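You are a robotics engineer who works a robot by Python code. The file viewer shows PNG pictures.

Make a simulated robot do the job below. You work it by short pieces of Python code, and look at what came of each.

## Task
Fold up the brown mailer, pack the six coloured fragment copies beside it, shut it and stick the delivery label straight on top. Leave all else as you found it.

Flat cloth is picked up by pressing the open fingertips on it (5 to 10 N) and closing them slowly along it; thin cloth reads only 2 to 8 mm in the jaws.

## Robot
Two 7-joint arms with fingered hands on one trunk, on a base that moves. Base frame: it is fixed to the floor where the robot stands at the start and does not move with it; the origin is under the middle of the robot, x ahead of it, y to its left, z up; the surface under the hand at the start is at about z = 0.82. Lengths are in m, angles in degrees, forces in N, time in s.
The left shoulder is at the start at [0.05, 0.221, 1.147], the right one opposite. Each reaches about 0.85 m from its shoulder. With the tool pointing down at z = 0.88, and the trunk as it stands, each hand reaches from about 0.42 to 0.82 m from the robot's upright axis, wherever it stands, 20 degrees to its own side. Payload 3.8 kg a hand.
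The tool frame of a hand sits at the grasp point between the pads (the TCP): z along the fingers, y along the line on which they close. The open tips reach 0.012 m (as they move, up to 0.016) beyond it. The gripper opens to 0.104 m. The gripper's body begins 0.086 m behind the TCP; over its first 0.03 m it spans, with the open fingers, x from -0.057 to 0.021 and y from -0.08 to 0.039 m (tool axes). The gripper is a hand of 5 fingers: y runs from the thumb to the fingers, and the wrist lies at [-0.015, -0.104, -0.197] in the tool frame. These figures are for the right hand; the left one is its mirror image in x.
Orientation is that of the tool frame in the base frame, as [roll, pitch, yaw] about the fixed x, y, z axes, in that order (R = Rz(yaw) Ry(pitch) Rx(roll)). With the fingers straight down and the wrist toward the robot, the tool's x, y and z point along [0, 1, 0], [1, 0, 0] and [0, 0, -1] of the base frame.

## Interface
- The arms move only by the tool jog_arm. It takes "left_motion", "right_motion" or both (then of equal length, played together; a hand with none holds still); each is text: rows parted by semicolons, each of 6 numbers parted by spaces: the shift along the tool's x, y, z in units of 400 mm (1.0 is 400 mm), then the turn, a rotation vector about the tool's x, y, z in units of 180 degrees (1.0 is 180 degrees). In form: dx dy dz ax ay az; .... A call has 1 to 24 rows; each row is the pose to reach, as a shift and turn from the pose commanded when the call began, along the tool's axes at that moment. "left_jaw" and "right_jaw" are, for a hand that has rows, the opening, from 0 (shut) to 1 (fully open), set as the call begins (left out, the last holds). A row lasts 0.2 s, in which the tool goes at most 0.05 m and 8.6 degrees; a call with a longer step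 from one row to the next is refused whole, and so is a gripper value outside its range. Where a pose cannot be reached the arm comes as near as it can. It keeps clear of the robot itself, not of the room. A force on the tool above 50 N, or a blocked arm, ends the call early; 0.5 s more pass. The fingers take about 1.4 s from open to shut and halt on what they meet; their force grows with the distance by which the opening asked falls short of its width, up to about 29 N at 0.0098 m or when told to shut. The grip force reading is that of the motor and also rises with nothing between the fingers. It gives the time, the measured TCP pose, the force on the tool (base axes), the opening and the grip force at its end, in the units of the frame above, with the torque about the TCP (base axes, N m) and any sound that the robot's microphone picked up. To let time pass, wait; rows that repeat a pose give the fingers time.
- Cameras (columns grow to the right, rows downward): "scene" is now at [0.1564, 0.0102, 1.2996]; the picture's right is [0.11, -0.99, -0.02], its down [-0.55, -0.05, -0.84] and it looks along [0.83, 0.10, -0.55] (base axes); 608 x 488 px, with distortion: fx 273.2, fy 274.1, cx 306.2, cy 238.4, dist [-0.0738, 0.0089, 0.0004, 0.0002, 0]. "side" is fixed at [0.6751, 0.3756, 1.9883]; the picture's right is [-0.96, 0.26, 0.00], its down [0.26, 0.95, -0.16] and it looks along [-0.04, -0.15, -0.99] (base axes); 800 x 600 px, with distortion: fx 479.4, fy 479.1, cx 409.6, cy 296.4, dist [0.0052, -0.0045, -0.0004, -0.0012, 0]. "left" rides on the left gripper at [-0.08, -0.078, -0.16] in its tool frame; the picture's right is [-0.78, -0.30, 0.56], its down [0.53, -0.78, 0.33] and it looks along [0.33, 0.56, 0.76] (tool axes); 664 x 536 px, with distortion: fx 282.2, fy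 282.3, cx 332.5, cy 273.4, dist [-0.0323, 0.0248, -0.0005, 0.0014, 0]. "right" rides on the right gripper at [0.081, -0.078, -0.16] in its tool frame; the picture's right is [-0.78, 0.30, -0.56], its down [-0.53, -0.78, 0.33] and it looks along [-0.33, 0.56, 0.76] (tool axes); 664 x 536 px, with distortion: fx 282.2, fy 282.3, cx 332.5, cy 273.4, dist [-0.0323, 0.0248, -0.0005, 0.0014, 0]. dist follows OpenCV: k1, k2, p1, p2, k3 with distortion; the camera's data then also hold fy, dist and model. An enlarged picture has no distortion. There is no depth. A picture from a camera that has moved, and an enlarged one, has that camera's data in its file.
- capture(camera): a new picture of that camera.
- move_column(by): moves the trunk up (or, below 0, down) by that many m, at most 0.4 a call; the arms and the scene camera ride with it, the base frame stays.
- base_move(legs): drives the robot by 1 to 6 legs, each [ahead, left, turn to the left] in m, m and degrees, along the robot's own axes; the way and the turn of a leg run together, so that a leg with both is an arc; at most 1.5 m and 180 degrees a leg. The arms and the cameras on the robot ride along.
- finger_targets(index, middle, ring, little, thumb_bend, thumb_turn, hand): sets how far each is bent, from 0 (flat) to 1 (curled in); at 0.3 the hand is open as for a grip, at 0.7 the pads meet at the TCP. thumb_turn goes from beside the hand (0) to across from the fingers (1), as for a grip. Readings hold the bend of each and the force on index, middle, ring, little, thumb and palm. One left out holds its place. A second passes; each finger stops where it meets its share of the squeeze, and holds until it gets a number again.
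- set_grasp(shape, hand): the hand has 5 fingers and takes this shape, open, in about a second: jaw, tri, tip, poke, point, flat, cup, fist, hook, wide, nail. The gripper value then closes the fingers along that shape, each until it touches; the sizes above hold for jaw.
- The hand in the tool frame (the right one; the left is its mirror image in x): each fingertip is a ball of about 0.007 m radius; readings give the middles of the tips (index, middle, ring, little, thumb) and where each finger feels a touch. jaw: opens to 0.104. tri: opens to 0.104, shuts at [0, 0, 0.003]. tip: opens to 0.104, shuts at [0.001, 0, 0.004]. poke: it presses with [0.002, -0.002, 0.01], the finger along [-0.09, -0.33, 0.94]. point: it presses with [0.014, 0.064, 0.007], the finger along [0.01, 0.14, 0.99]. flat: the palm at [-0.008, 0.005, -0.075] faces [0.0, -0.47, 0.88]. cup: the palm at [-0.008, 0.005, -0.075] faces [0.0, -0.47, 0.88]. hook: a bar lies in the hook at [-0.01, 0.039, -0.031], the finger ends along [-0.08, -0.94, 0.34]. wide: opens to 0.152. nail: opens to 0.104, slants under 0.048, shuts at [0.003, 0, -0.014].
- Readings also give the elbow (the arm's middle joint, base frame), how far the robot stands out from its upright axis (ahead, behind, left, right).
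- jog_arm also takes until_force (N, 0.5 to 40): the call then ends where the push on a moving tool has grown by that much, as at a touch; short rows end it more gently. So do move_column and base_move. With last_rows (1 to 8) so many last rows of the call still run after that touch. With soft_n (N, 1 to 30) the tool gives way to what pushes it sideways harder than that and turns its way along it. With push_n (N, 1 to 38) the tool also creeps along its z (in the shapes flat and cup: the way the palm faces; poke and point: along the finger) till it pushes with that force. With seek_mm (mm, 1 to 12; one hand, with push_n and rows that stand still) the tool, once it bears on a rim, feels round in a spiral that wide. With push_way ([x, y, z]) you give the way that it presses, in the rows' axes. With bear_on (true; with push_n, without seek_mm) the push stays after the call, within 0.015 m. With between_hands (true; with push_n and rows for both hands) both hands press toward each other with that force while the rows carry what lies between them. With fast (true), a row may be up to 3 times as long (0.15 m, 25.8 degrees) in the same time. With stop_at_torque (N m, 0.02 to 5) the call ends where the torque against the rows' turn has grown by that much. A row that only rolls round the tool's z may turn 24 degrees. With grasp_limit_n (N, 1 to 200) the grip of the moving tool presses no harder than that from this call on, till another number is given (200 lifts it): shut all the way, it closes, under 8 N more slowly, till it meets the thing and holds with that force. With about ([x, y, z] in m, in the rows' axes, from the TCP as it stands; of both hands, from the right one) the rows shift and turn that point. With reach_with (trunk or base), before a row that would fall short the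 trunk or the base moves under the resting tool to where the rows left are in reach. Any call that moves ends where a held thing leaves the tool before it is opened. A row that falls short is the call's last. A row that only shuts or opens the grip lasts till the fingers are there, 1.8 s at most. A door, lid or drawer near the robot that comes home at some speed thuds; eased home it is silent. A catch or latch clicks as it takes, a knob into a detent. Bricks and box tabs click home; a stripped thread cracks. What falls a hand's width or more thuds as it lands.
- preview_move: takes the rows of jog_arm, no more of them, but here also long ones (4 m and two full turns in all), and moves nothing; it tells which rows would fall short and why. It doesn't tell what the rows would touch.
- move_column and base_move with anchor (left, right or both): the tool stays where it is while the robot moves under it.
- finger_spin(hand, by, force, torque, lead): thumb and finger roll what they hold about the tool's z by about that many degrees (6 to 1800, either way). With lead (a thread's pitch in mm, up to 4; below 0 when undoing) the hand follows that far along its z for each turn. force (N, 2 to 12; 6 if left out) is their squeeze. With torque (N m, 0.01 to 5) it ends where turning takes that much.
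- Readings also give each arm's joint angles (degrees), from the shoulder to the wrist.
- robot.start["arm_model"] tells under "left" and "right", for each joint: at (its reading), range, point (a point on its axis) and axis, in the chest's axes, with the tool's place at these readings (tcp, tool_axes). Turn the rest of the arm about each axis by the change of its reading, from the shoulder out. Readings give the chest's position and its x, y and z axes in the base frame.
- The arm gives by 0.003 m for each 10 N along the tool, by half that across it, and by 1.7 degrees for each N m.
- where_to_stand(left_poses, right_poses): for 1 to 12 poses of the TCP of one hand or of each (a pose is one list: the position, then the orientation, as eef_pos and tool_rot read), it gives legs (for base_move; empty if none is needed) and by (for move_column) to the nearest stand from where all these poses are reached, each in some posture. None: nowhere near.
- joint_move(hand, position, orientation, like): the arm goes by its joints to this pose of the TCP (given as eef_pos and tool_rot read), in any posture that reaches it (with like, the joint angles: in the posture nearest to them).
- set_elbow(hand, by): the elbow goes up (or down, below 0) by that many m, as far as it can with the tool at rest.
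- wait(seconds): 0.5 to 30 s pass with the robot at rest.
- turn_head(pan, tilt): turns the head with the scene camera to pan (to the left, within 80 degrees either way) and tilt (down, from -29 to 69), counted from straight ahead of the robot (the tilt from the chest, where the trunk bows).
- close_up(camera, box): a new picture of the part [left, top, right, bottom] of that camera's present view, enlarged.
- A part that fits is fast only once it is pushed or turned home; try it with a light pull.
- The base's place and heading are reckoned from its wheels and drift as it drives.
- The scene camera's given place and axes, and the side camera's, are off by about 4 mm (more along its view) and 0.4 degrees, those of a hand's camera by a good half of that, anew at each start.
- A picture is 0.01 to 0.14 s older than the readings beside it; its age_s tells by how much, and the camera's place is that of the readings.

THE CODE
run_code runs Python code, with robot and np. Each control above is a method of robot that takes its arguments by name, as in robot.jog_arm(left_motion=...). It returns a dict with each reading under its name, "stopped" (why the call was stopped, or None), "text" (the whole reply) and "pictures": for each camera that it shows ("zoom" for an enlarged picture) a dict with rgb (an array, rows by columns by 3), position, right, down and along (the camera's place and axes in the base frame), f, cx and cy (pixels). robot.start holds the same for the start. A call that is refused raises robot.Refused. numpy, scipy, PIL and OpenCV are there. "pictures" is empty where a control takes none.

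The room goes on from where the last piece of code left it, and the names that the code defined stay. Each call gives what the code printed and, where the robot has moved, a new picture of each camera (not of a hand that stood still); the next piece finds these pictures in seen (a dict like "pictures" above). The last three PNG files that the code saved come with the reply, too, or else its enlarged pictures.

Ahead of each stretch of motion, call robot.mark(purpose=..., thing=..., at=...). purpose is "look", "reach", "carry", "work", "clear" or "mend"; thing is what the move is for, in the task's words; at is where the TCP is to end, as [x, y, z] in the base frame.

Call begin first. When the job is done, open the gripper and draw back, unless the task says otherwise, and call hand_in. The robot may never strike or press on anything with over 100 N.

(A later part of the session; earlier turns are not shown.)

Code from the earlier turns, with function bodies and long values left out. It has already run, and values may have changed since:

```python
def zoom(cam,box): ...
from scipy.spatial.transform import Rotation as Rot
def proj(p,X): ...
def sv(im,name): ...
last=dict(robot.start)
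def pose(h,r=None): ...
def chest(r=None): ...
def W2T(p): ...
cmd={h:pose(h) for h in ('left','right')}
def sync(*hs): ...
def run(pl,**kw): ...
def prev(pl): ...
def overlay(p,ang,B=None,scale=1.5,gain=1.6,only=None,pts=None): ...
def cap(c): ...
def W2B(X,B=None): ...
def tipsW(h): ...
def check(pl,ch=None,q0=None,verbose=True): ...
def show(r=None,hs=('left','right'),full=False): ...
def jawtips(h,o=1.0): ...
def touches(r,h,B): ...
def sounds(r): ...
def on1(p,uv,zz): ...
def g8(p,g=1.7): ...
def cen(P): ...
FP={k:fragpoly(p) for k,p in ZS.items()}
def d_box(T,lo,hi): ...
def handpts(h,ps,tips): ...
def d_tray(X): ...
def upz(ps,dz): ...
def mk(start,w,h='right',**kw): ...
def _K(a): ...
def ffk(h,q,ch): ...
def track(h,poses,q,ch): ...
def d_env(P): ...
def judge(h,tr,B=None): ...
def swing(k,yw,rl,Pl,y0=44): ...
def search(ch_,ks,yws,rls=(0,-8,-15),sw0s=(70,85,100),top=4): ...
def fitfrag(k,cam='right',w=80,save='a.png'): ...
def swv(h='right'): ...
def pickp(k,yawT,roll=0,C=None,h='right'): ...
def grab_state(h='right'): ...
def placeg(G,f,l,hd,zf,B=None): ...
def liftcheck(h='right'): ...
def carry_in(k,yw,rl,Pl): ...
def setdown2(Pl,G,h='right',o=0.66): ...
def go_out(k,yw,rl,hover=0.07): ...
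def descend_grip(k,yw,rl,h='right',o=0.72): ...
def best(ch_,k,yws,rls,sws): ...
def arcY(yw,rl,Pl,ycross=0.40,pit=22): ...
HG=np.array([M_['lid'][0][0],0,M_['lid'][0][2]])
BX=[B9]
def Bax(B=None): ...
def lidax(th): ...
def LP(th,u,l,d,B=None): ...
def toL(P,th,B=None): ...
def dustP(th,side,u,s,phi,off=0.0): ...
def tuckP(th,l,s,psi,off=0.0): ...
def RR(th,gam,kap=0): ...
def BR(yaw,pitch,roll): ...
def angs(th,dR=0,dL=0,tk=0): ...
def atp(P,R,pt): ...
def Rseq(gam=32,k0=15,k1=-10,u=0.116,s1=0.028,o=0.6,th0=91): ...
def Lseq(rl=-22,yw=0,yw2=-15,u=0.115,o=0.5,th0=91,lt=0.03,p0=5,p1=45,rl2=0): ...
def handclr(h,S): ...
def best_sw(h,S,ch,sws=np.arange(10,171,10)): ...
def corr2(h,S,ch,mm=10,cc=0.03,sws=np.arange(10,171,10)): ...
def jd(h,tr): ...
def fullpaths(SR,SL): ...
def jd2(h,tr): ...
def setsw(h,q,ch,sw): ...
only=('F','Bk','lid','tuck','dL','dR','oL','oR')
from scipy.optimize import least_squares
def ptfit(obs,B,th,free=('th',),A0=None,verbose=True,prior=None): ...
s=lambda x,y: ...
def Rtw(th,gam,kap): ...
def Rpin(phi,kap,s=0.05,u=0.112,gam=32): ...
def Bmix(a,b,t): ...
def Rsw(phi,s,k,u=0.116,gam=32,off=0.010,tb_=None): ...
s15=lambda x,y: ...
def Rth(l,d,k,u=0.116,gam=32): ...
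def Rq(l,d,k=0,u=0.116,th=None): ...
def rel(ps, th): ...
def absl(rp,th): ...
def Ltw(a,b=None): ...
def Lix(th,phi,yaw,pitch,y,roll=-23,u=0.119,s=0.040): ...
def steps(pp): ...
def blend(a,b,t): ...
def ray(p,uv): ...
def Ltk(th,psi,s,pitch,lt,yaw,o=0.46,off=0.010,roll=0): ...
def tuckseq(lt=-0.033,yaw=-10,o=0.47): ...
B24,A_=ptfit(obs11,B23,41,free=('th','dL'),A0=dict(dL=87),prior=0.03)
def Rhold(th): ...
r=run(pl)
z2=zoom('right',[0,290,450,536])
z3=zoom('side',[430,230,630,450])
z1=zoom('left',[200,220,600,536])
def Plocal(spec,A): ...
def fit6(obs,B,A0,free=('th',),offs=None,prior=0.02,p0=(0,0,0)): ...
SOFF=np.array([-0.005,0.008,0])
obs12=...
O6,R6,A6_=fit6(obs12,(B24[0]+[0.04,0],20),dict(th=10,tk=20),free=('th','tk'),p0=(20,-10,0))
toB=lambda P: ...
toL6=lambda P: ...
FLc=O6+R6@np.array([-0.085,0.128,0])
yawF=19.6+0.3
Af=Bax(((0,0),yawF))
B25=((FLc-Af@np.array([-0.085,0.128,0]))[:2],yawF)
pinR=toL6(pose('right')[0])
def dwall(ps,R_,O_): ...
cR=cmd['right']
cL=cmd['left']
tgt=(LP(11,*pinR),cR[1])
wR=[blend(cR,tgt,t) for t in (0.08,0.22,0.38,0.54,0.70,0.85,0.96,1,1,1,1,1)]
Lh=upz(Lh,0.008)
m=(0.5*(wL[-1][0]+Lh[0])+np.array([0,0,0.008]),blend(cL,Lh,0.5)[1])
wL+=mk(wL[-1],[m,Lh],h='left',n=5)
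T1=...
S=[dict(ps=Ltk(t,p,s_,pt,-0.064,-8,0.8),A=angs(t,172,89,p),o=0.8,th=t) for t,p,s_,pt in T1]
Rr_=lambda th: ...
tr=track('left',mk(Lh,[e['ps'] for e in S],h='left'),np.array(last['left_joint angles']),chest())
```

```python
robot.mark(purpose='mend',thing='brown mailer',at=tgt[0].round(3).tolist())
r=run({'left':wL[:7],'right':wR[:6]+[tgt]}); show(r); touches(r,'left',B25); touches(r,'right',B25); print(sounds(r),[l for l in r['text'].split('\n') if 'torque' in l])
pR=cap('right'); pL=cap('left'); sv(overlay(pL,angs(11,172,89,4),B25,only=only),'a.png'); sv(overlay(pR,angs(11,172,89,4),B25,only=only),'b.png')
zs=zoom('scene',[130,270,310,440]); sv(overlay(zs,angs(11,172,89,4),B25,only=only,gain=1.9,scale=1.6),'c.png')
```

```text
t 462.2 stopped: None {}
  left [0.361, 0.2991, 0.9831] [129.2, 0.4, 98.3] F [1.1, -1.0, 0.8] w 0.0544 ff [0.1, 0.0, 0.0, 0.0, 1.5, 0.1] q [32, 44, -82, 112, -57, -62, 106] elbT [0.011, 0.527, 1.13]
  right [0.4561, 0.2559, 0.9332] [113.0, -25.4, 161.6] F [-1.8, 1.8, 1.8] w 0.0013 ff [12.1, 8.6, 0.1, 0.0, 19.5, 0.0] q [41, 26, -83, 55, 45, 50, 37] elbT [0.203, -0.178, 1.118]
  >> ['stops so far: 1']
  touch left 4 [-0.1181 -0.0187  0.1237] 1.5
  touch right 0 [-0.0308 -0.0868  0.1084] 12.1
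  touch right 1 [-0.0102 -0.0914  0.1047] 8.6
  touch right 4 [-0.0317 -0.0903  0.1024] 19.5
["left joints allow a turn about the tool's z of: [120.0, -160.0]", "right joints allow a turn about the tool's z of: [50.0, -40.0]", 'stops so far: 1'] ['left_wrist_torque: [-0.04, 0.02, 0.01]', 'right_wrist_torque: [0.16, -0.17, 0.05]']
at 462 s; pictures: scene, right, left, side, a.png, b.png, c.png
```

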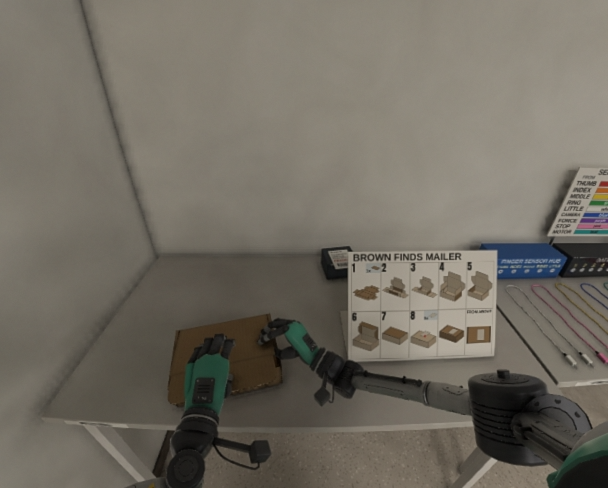

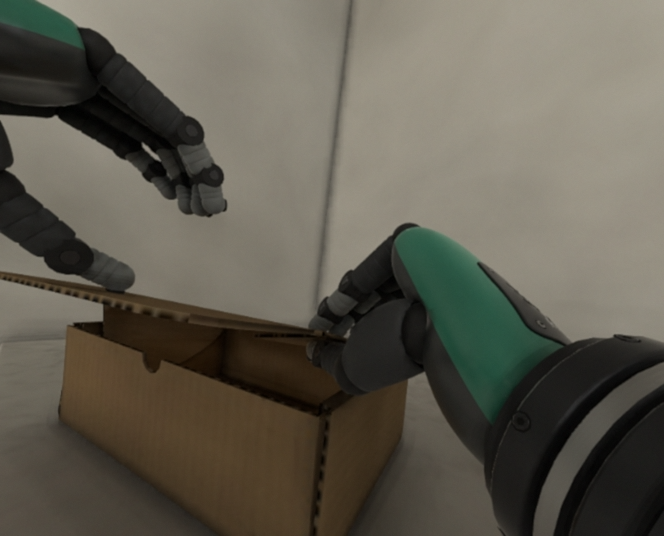

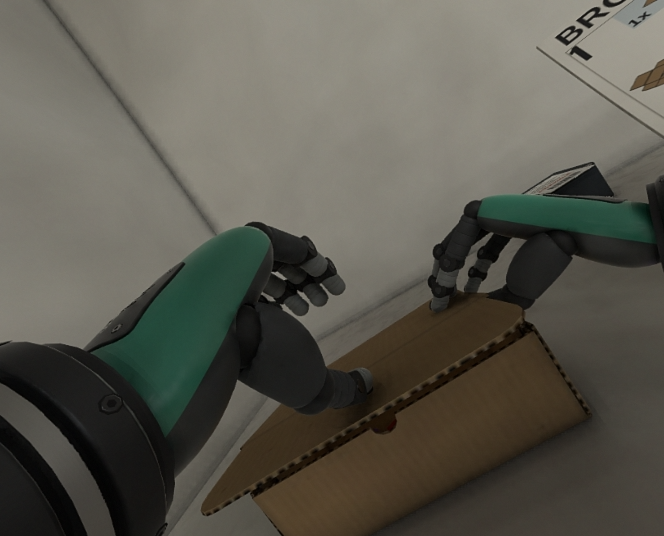

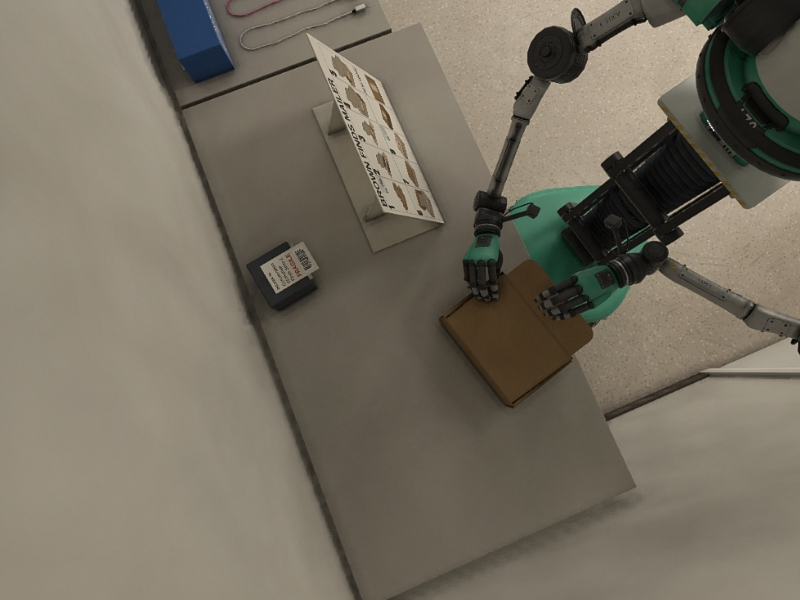

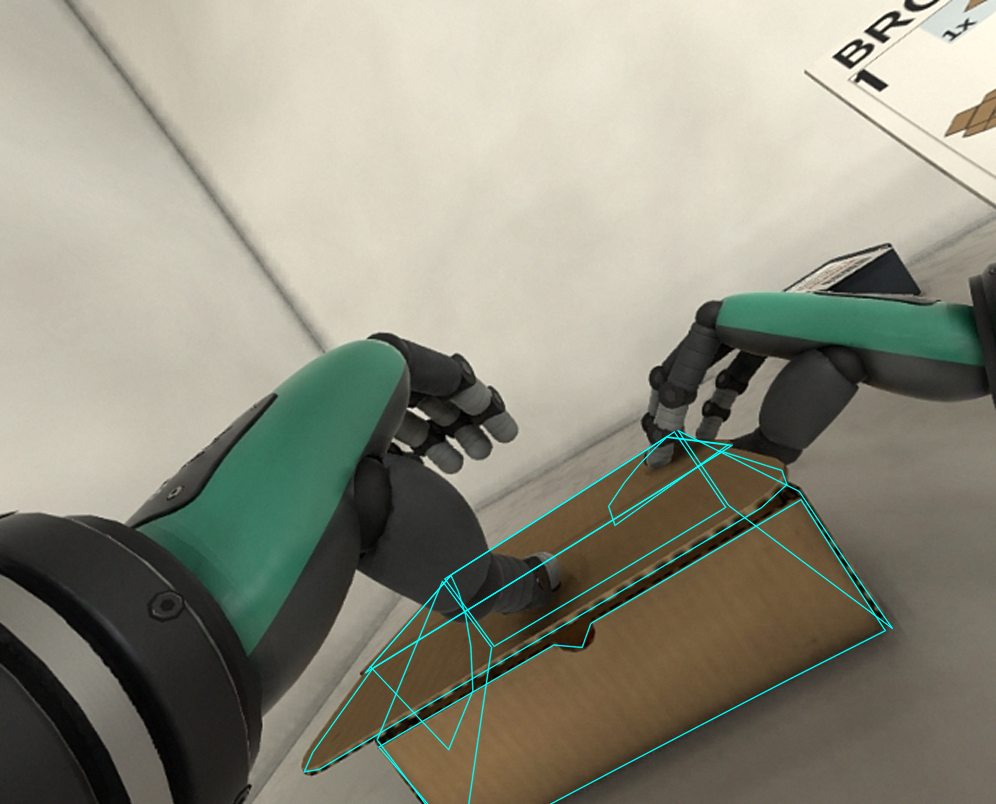

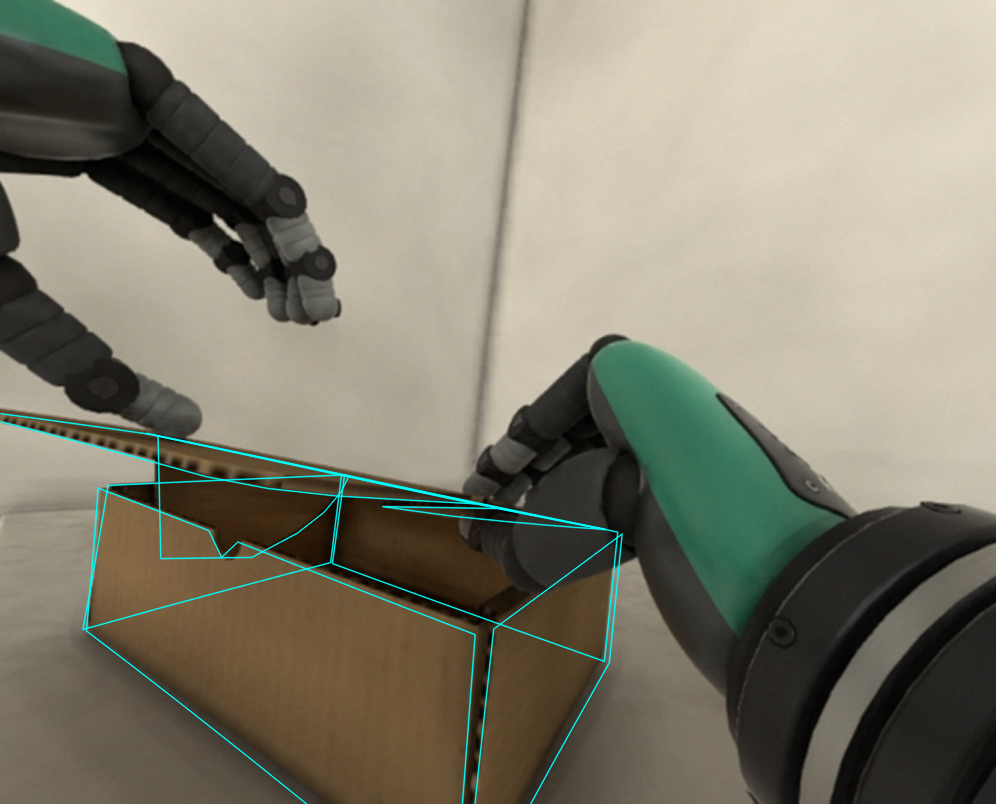

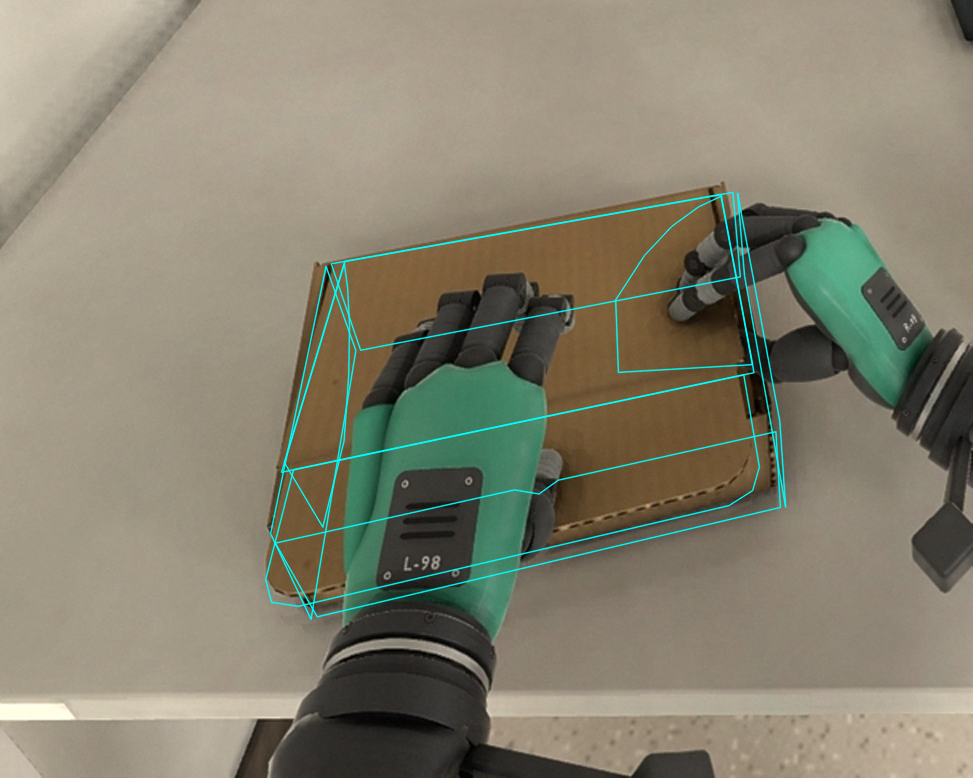

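```python
B26=(B25[0]+Bax(B25)[:2,:2]@np.array([0.0005,0.0015]),19.9); BX[0]=B26; sync('left'); cL=cmd['left']; TH4=12.0
print(toL(tipsW('left')[4],TH4).round(4),toL(pose('right')[0],TH4).round(4),last['left_fingertips'][4])
Lh=upz(Ltk(TH4,2,0.064,50,-0.064,-8,0.8),0.006)
m1=(cL[0]+cL[1][:,1]*0.012+np.array([0,0,0.006]),cL[1]); m2=(0.4*m1[0]+0.6*Lh[0]+np.array([0,0,0.008]),blend(cL,Lh,0.6)[1])
wa=[blend(cL,m1,0.7),(m1[0]+(m2[0]-m1[0])*0.35+np.array([0,0,0.003]),m1[1]),m2,upz(Lh,0.004),Lh]
print(steps([cL]+wa),[toL(p[0]+p[1]@jawtips('left',0.8)[4],TH4).round(3).tolist() for p in wa])
robot.mark(purpose='reach',thing='front flap of the mailer lid',at=Lh[0].round(3).tolist())
r=run({'left':wa},left_jaw=0.8); show(r); touches(r,'left',B26); touches(r,'right',B26)
tbL=np.array(last['left_fingertips'])[4]; print(tbL,toL(tipsW('left')[4],TH4).round(4))
pR=cap('right'); sv(overlay(pR,angs(TH4,172,89,2),B26,only=only),'b.png')
```

```text
[ 0.2139 -0.0157 -0.0052] [ 0.1164 -0.0928 -0.0061] [0.0, -0.0371, 0.0028]
[(0.012, 0.0), (0.015, 0.0), (0.019, 2.2), (0.019, 1.5), (0.004, 0.0)] [[0.217, -0.015, -0.006], [0.22, -0.025, -0.017], [0.226, -0.045, -0.02], [0.23, -0.064, -0.018], [0.23, -0.064, -0.014]]
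t 463.9 stopped: None {}
  left [0.3748, 0.2527, 1.004] [130.1, 0.1, 101.6] F [-0.4, -0.3, 0.3] w 0.0807 ff [0.1, 0.1, 0.0, 0.0, 0.0, 0.0] q [33, 35, -81, 112, -52, -70, 96] elbT [0.033, 0.489, 1.109]
  right [0.4565, 0.2555, 0.9334] [113.0, -25.3, 161.5] F [-1.8, 0.6, 3.3] w 0.0012 ff [12.8, 9.0, 0.4, 0.0, 19.0, 0.1] q [41, 26, -83, 55, 45, 50, 37] elbT [0.206, -0.174, 1.119]
  >> ['stops so far: 1']
  touch right 0 [-0.0309 -0.0889  0.111 ] 12.8
  touch right 1 [-0.0095 -0.0933  0.1059] 9.0
  touch right 4 [-0.0329 -0.0924  0.1034] 19.0
[-0.0011 -0.0497  0.003 ] [ 0.2276 -0.065  -0.0141]
at 464 s; pictures: scene, left, side, b.png
```

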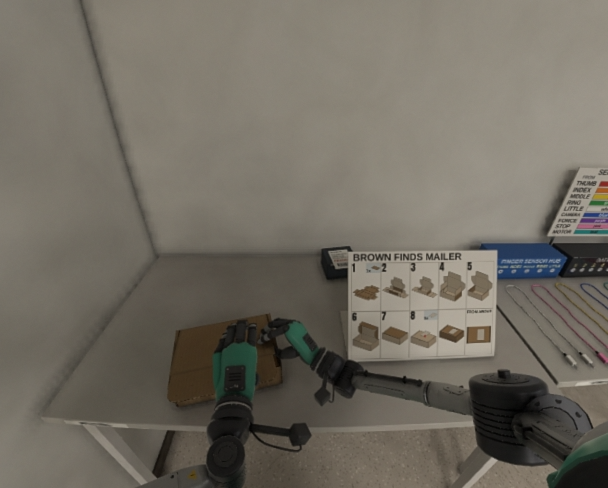

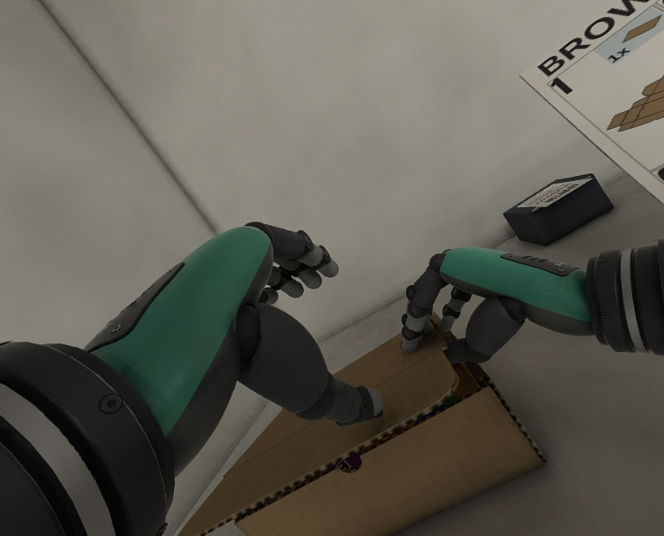

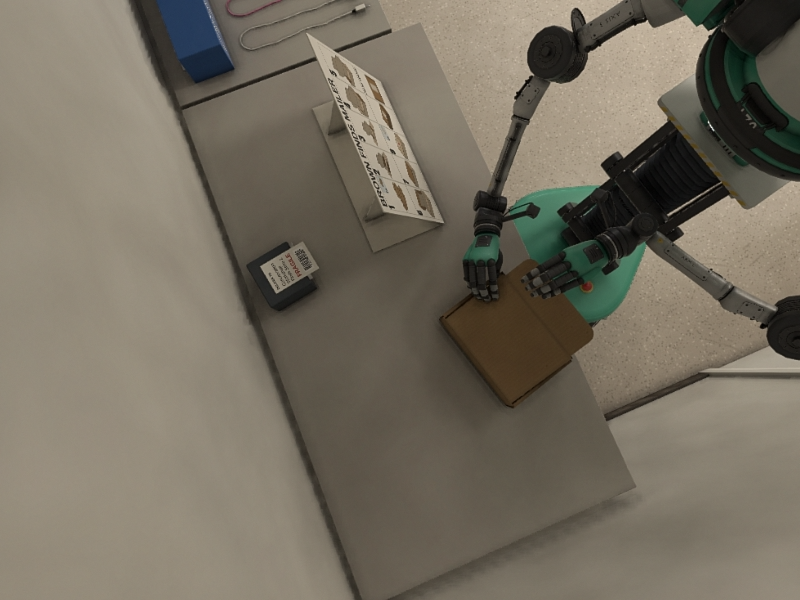

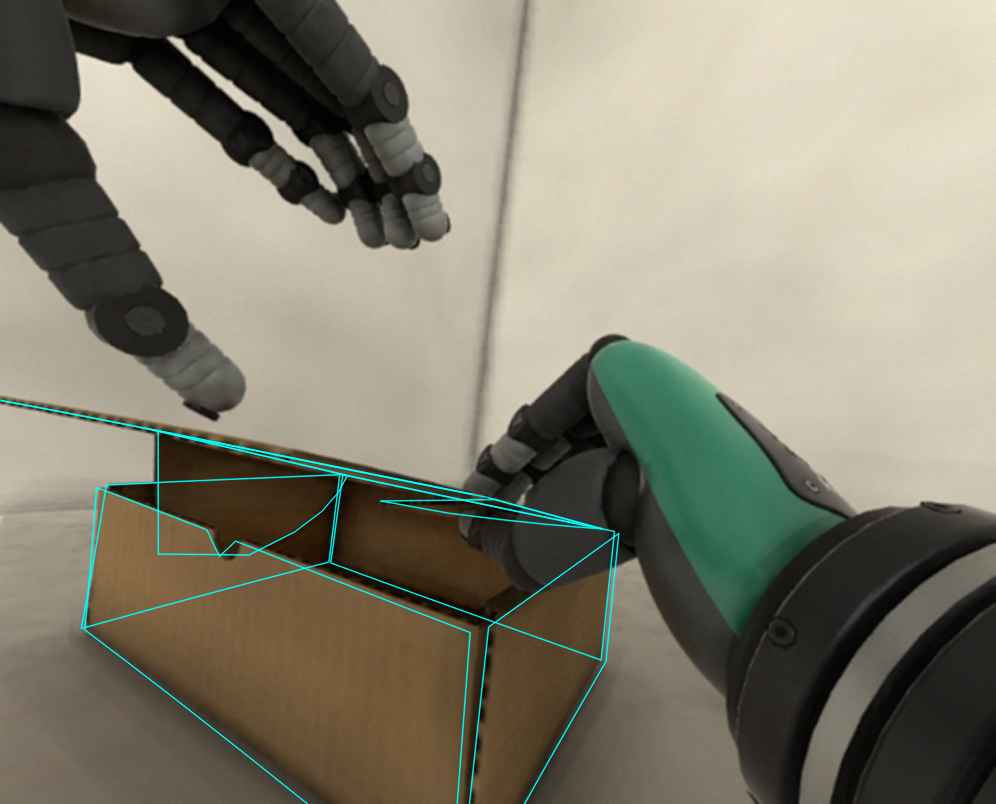

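```python
def Lt(th,psi,s,pitch,lt=-0.064,yaw=-8,off=0.010): return atp(tuckP(th,lt,s,psi,off),BR(yaw,pitch,0),tbL)
sync('left')
way=[Lt(11.5,3,0.064,50),Lt(10.5,13,0.064,51),Lt(10,24,0.064,52.5),Lt(10,35,0.064,54),Lt(10,45,0.063,55)]
robot.mark(purpose='work',thing='front flap of the mailer lid',at=way[-1][0].round(3).tolist())
r=run({'left':way},until_force=9); show(r); touches(r,'left',B26); touches(r,'right',B26); print(sounds(r),[l for l in r['text'].split('\n') if 'torque' in l])
pR=cap('right'); pL=cap('left'); sv(overlay(pL,angs(10,172,89,45),B26,only=only),'a.png'); sv(overlay(pR,angs(10,172,89,45),B26,only=only),'b.png')
```

```text
t 466.9 stopped: None {}
  left [0.3709, 0.2496, 0.9449] [125.0, 0.1, 102.0] F [-1.0, -0.1, 4.0] w 0.0831 ff [0.1, 0.0, 0.1, 0.0, 4.2, 0.1] q [29, 30, -84, 98, -66, -70, 108] elbT [0.027, 0.466, 1.09]
  right [0.4579, 0.2551, 0.9309] [113.1, -25.3, 161.5] F [0.4, 1.1, 0.4] w 0.0006 ff [8.7, 7.3, 1.1, 0.0, 21.9, 0.1] q [41, 26, -83, 54, 45, 51, 37] elbT [0.204, -0.177, 1.117]
  >> ['stops so far: 1']
  touch left 4 [-0.1338 -0.0625  0.0726] 4.2
  touch right 0 [-0.0294 -0.0899  0.1063] 8.7
  touch right 1 [-0.0094 -0.0941  0.1028] 7.3
  touch right 2 [-0.0025 -0.1094  0.1014] 1.1
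  touch right 4 [-0.0321 -0.093   0.1   ] 21.9
["left joints allow a turn about the tool's z of: [130.0, -130.0]", 'stops so far: 1'] ['left_wrist_torque: [0.0, 0.16, 0.05]', 'right_wrist_torque: [0.15, -0.32, 0.07]']
at 467 s; pictures: scene, left, side, a.png, b.png
```

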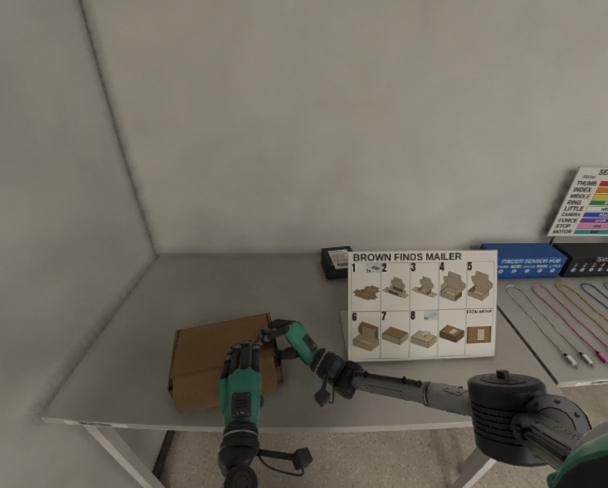

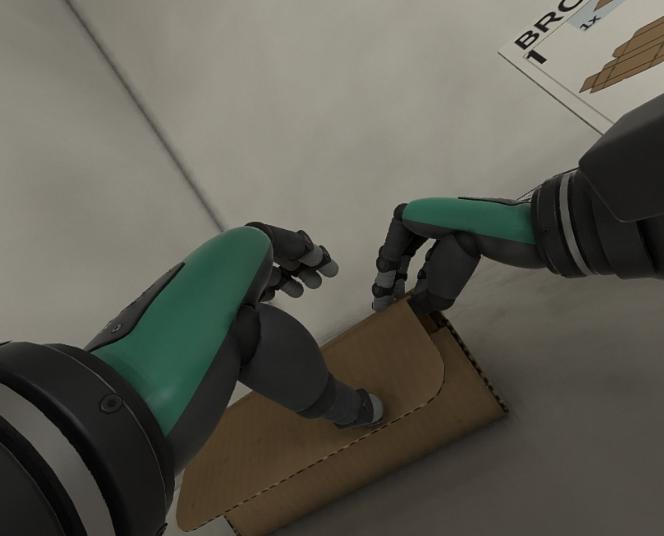

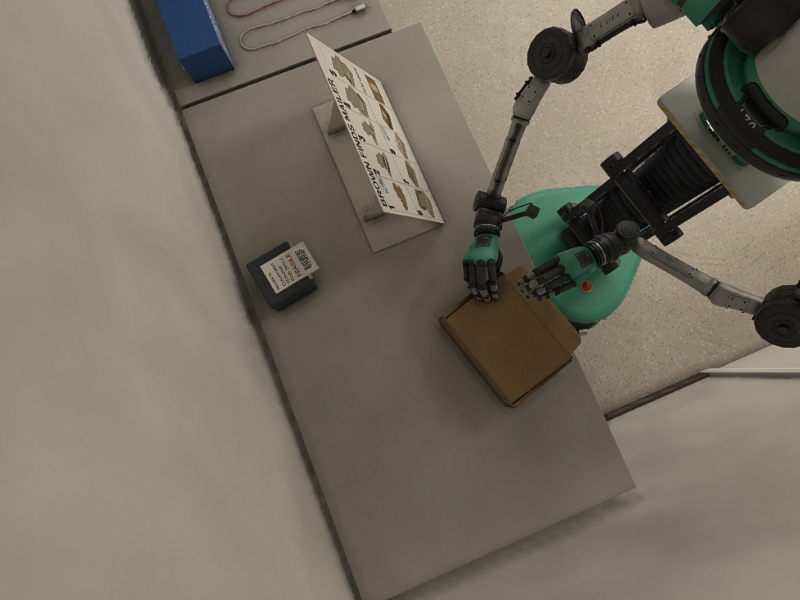

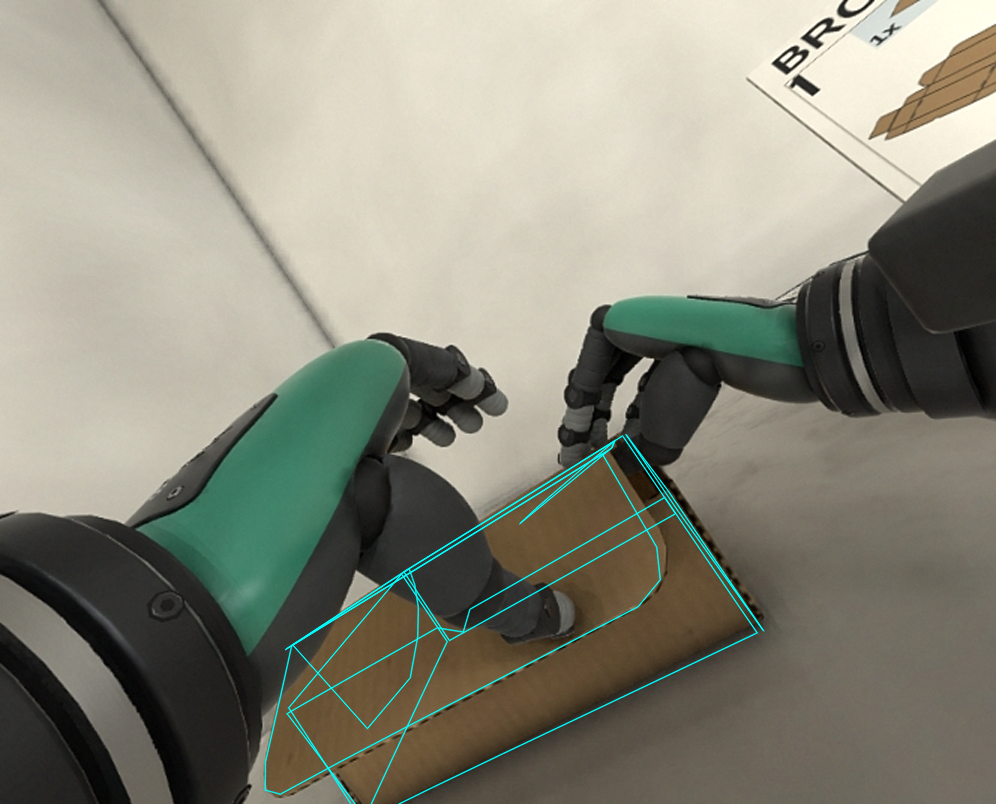

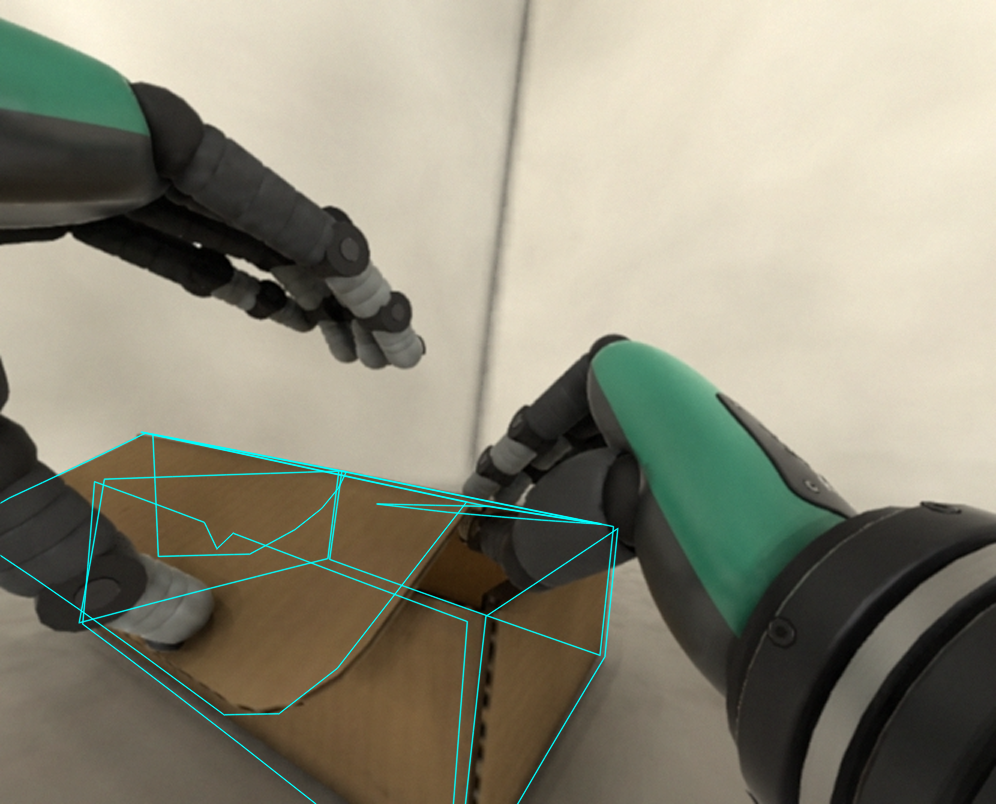

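```python
sync(); TH5=10.2; pinR=toL(pose('right')[0],TH5); R0r=cmd['right'][1]; print(pinR.round(4),toL(tipsW('left')[4],TH5).round(4))
tbL=np.array(last['left_fingertips'])[4]; print(tbL)
Rr_=lambda th:(LP(th,*pinR),Rot.from_rotvec(np.radians(0.62*(th-TH5))*Bax()[:,1]).as_matrix()@R0r)
print(np.round(rel(Rr_(30),30)[1],2))
T2=[(10.2,54,0.061,56),(11,63,0.059,57),(14,70,0.058,57.5),(18,77,0.057,58),(22.5,83,0.056,58.5),(26.5,89,0.055,59),(29.5,94,0.054,59.5),(30.5,97,0.0535,60)]
pl={'left':[Lt(t,p,s_,pt) for t,p,s_,pt in T2],'right':[Rr_(t) for t,_,_,_ in T2]}
print(steps([cmd['left']]+pl['left']),prev(pl)[:25]); check(pl)
robot.mark(purpose='work',thing='front flap of the mailer lid',at=pl['left'][-1][0].round(3).tolist())
r=run(pl,until_force=9); show(r); touches(r,'left',B26); touches(r,'right',B26); print(sounds(r),[l for l in r['text'].split('\n') if 'torque' in l])
pR=cap('right'); pL=cap('left'); sv(overlay(pL,angs(30.5,172,89,97),B26,only=only),'a.png'); sv(overlay(pR,angs(30.5,172,89,97),B26,only=only),'b.png')
```

```text
[ 0.1143 -0.0942 -0.0078] [ 0.2181 -0.0646  0.0422]
[ 0.0014 -0.0526  0.003 ]
[[ 0.8  -0.27 -0.53]
 [ 0.56  0.06  0.83]
 [-0.19 -0.96  0.2 ]]
[(0.009, 1.0), (0.007, 1.0), (0.008, 0.5), (0.011, 0.5), (0.013, 0.5), (0.012, 0.5), (0.009, 0.5), (0.003, 0.5)] every row is in reach
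lef
8 rows {'ik_left': (-0.0, 7, 0.0), 'lim_left': (45.675, 0), 'ik_right': (-0.0, 7, 0.0), 'lim_right': (48.622, 0), 'wall': (0.222, 6, 'left', 'elbow'), 'backwall': (0.46, 7, 'right', 'f2'), 'card': (0.072, 0, 'right', 'j6'), 'table': (0.043, 0, 'right', 'j6'), 'hands': (0.032, 2, 'f0', 'f0')} {'left': [34, 30, -82, 97, -66, -67, 109], 'right': [46, 33, -82, 69, 50, 33, 43]}
t 470.5 stopped: None {}
  left [0.413, 0.2688, 0.9877] [120.1, -0.3, 101.8] F [-3.1, -0.6, 1.7] w 0.0838 ff [0.1, 0.1, 0.1, 0.0, 3.5, 0.0] q [34, 30, -82, 97, -66, -67, 109] elbT [0.046, 0.47, 1.102]
  right [0.4735, 0.2617, 0.9681] [122.5, -35.1, 156.7] F [3.2, 1.7, -0.6] w 0.0001 ff [12.0, 5.1, 0.4, 0.0, 16.9, 0.1] q [46, 33, -82, 69, 50, 32, 43] elbT [0.219, -0.211, 1.142]
  >> ['stops so far: 1']
  touch left 4 [-0.0807 -0.0593  0.1164] 3.5
  touch right 0 [-0.0096 -0.0891  0.1449] 12.0
  touch right 1 [ 0.0019 -0.0958  0.139 ] 5.1
  touch right 2 [ 0.0106 -0.1082  0.1321] 0.4
  touch right 4 [-0.0166 -0.0906  0.1416] 16.9
["left joints allow a turn about the tool's z of: [130.0, -130.0]", "right joints allow a turn about the tool's z of: [20.0, -60.0]", 'stops so far: 1'] ['left_wrist_torque: [-0.04, 0.2, -0.02]', 'right_wrist_torque: [0.01, -0.21, 0.03]']
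at 470 s; pictures: scene, right, left, side, a.png, b.png
```

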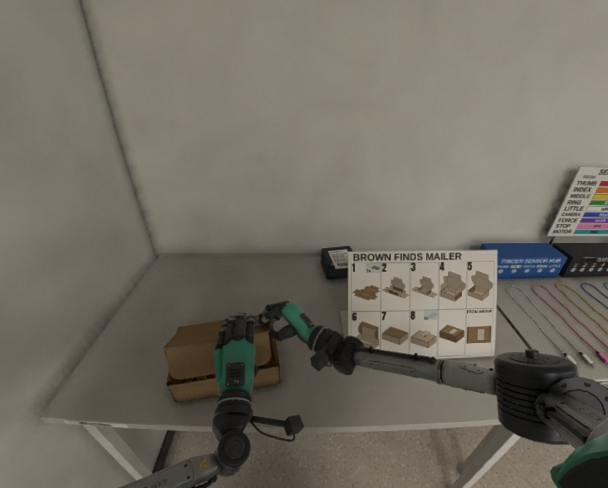

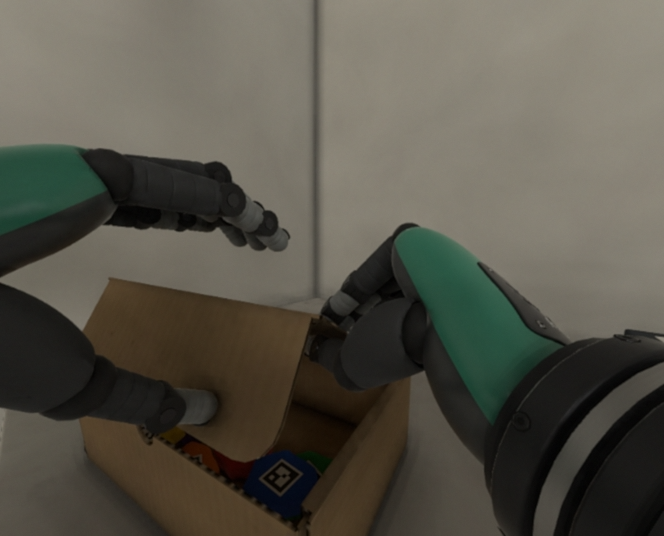

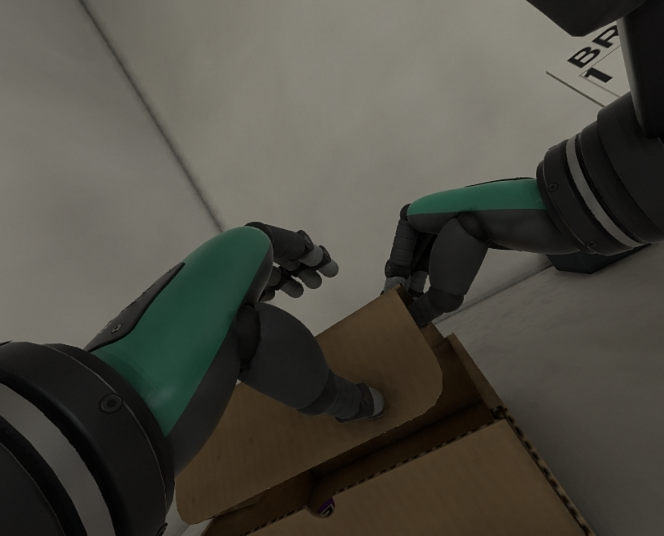

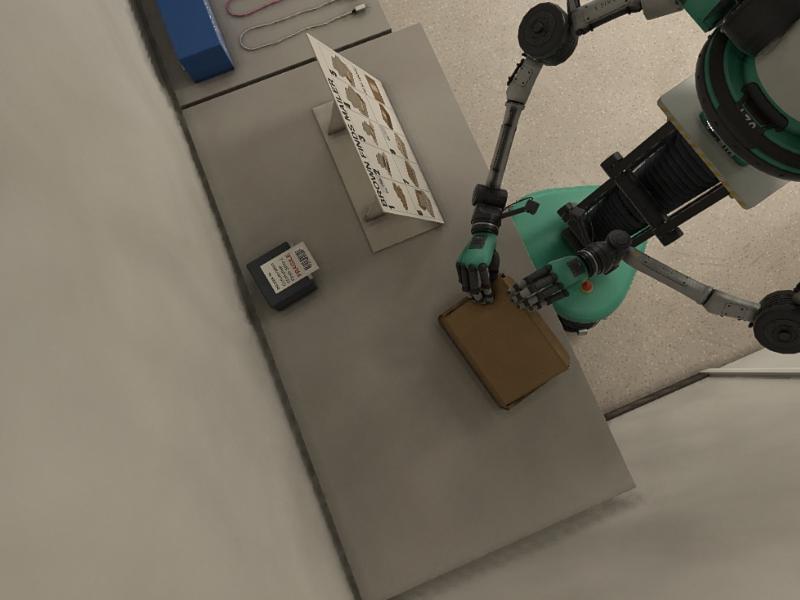

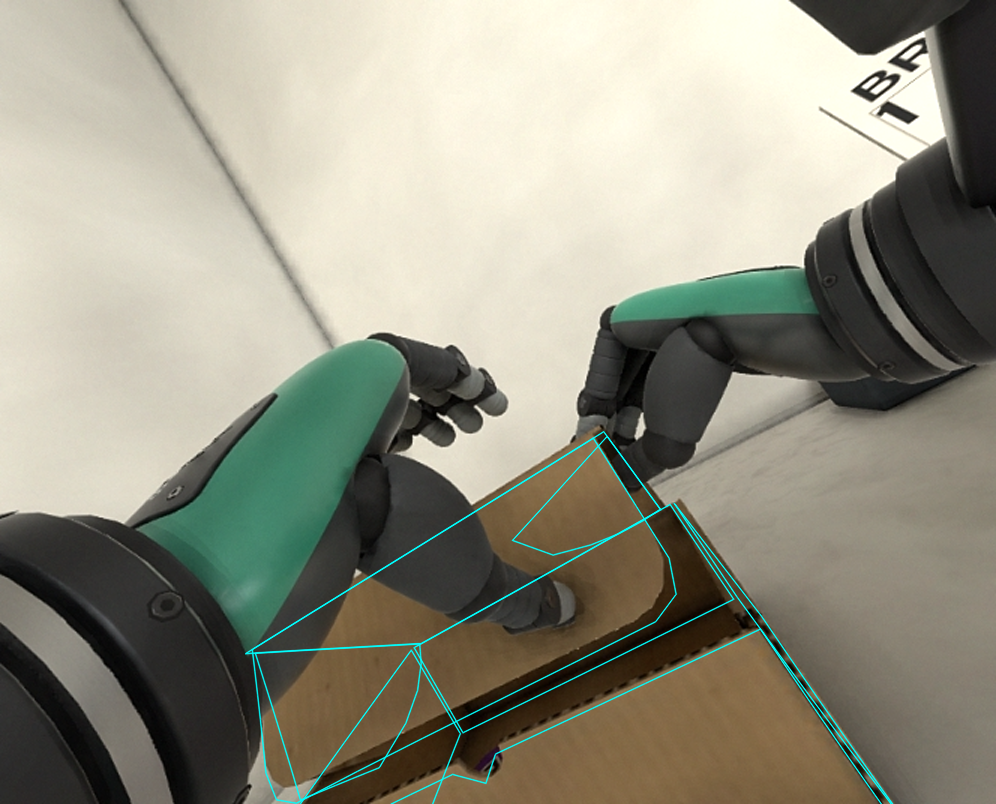

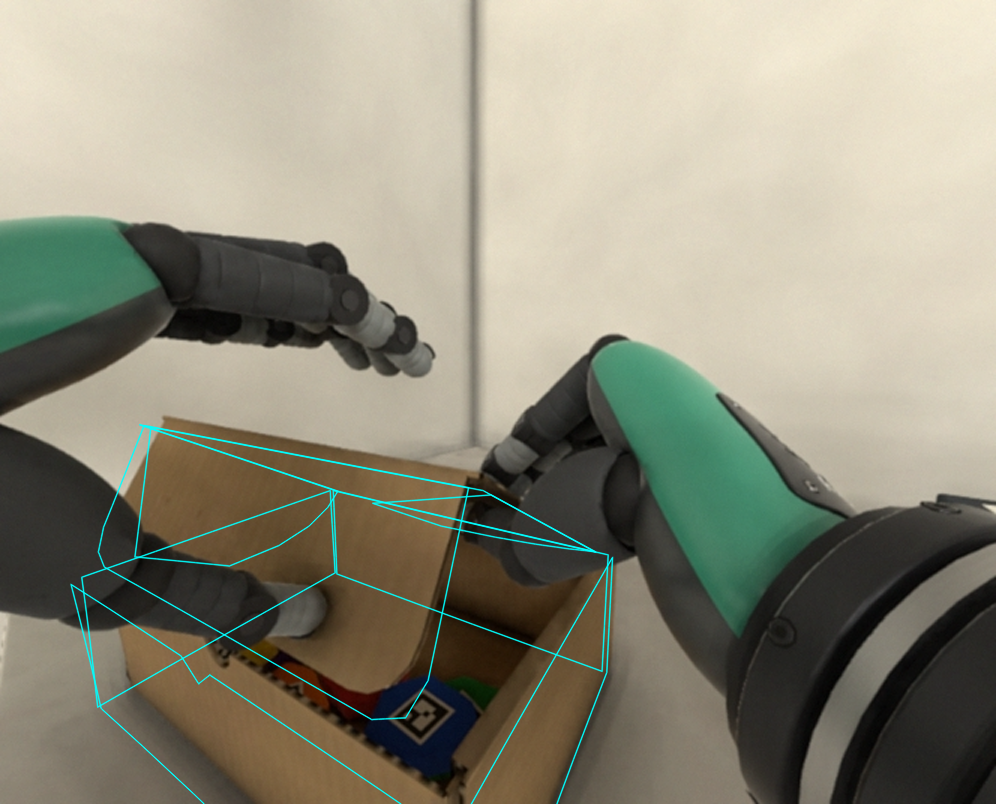

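```python
z2=zoom('right',[130,380,360,536]); sv(g8(z2,2.6),'a.png'); z1=zoom('left',[190,400,530,536]); sv(g8(z1,3.5),'b.png'); zs=zoom('scene',[155,330,295,410]); sv(g8(zs,2.6),'c.png')
```

```text
at 470 s; pictures: a.png, b.png, c.png
```

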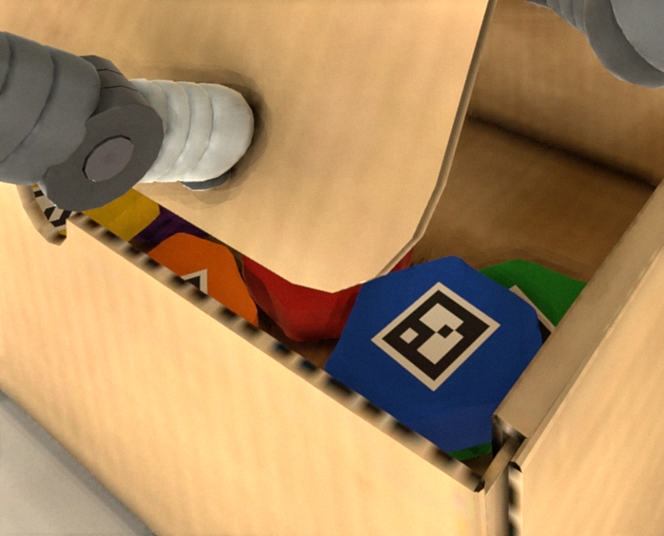

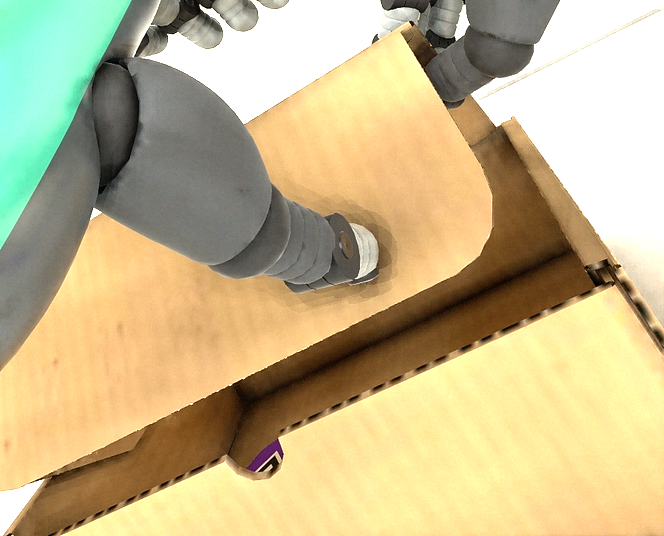

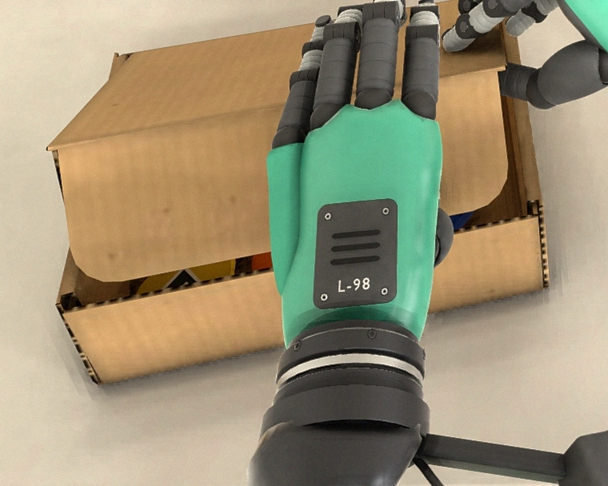

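```python
obs13=[(pR,s15(163,417),('lid',0.164,0.1175,-0.001)),(pR,s15(127,678),('b',-0.085,0.128,0.001)),(z2,(482,490),('b',-0.087,-0.1255,0.082)),(z2,(517,467),('b',-0.083,-0.130,0.083)),(z2,(655,185),('b',0.082,-0.121,0.003)),
       (z1,(410,22),('lid',0.164,-0.1175,-0.001)),(z1,(512,118),('b',0.085,-0.130,0.083)),(z1,(614,285),('b',-0.087,-0.1255,0.082)),(z1,(236,385),('b',0.082,0.121,0.003)),
       (z2,(325,292),('tk',-0.092,0.075)),(z1,(455,275),('tk',-0.092,0.075))]
O6,R6,A6_=fit6(obs13,B26,dict(th=31,tk=95),free=('th','tk'))
B27,A_=ptfit(obs13[:-2]+[(p,u,('tk',s_[1],s_[2],0)) for p,u,s_ in obs13[-2:]],B26,31,free=('th','tk'),A0=dict(tk=95),prior=0.03)
def onB(p,uv,z_): return W2B(on1(p,uv,0.82+z_),B27)[:2].round(3).tolist()
print('blue marker',[onB(z2,uv,0.025) for uv in ((439,283),(500,325),(434,389),(372,340))])
print('blue outline',[onB(z2,uv,0.025) for uv in ((455,256),(362,285),(327,365),(435,450),(490,440),(540,335))])
print('green',[onB(z2,uv,0.014) for uv in ((520,260),(585,285),(460,458))])
print('orange',[onB(z2,uv,0.02) for uv in ((180,233),(232,255),(258,322),(205,270))],'red',[onB(z2,uv,0.014) for uv in ((245,260),(290,322),(345,312))])
print('yellow',[onB(z2,uv,0.02) for uv in ((158,205),(128,238),(50,215))],'scene yellow',[onB(zs,uv,0.02) for uv in ((185,270),(145,278),(235,262))],'orange',[onB(zs,uv,0.02) for uv in ((255,257),(268,268))],'blue',[onB(zs,uv,0.025) for uv in ((450,217),(470,215))])
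print('purple marker',onB(z1,(272,460),0.014))
```

```text
[0.4611 0.3685 0.8208] yaw,pitch,roll [19.4 -2.9  2.7] {'th': 32.2, 'dR': 90.0, 'dL': 90.0, 'tk': 93.7} res [[-4.2, -7.3], [-0.4, -2.6], [1.7, -0.5], [2.0, 1.7], [40.6, 9.4], [-0.8, 6.2], [-11.7, 2.9], [-8.6, 5.6], [-12.5, 6.4], [0.4, -0.4], [-1.5, 2.3]]
bottom corner heights (FR,FL,BR,BL) [np.float64(-0.0094), np.float64(0.0025), np.float64(-0.0009), np.float64(0.011)]
[0.4577 0.3618] 18.15 {'th': 30.4, 'dR': 0.0, 'dL': 0.0, 'tk': 97.2} res mm [[-0.8, 1.4], [-2.4, 4.9], [-2.7, -6.3], [-2.0, -4.2], [44.8, 17.3], [-6.1, 5.7], [-8.2, 1.1], [-14.0, -1.9], [0.3, 16.9], [-0.0, -2.7], [-3.5, 1.8]]
blue marker [[-0.014, -0.056], [-0.017, -0.079], [-0.04, -0.076], [-0.038, -0.053]]
blue outline [[-0.004, -0.053], [-0.026, -0.037], [-0.049, -0.048], [-0.051, -0.086], [-0.043, -0.096], [-0.014, -0.09]]
green [[0.015, -0.064], [0.017, -0.086], [-0.043, -0.086]]
orange [[-0.036, 0.032], [-0.034, 0.01], [-0.046, -0.018], [-0.042, 0.012]] red [[-0.029, 0.011], [-0.037, -0.02], [-0.027, -0.031]]
yellow [[-0.032, 0.05], [-0.046, 0.044], [-0.053, 0.076]] scene yellow [[-0.034, 0.079], [-0.035, 0.102], [-0.035, 0.051]] orange [[-0.035, 0.039], [-0.043, 0.031]] blue [[-0.036, -0.077], [-0.037, -0.09]]
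purple marker [0.0, 0.058]
at 470 s; pictures: none, as the robot has not moved
```

```python
ob=[o for i,o in enumerate(obs13) if i not in (4,8)]
O6,R6,A6_=fit6(ob,B26,dict(th=31,tk=95),free=('th','tk'))
B27,A_=ptfit(ob[:-2]+[(p,u,('tk',s_[1],s_[2],0)) for p,u,s_ in ob[-2:]],B26,31,free=('th','tk'),A0=dict(tk=95),prior=0.03); BX[0]=B27
sv(overlay(z2,angs(A_['th'],172,89,A_['tk']),B27,only=only,gain=2.4),'a.png'); sv(overlay(z1,angs(A_['th'],172,89,A_['tk']),B27,only=only,gain=2.4),'b.png')
z4=zoom('right',[135,405,245,495]); sv(g8(z4,3.0),'c.png')
for k in FP: P=FP[k]-cen(FP[k]); print(k,np.round(np.linalg.norm(P,axis=1).min(),3),np.round(np.linalg.norm(P,axis=1).max(),3))
```

```text
[0.4582 0.3577 0.8216] yaw,pitch,roll [17.7 -0.4  1. ] {'th': 30.7, 'dR': 90.0, 'dL': 90.0, 'tk': 95.6} res [[1.9, -3.1], [-0.2, 2.0], [0.5, 1.2], [1.5, 3.3], [-0.5, 2.3], [-1.6, -1.5], [-6.7, -1.6], [0.5, 1.8], [1.0, 0.3]]
bottom corner heights (FR,FL,BR,BL) [np.float64(-0.0012), np.float64(0.0034), np.float64(-0.0001), np.float64(0.0044)]
[0.4581 0.3558] 17.34 {'th': 30.8, 'dR': 0.0, 'dL': 0.0, 'tk': 96.3} res mm [[3.4, 0.4], [1.4, 7.0], [-0.5, 0.9], [0.5, 2.9], [-2.4, 2.2], [-0.7, -1.8], [-7.4, -2.1], [0.2, 0.8], [0.2, -0.0]]
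yellow 0.025 0.034
blue 0.025 0.034
red 0.025 0.032
green 0.024 0.032
orange 0.026 0.035
purple 0.023 0.033
at 470 s; pictures: a.png, b.png, c.png
```

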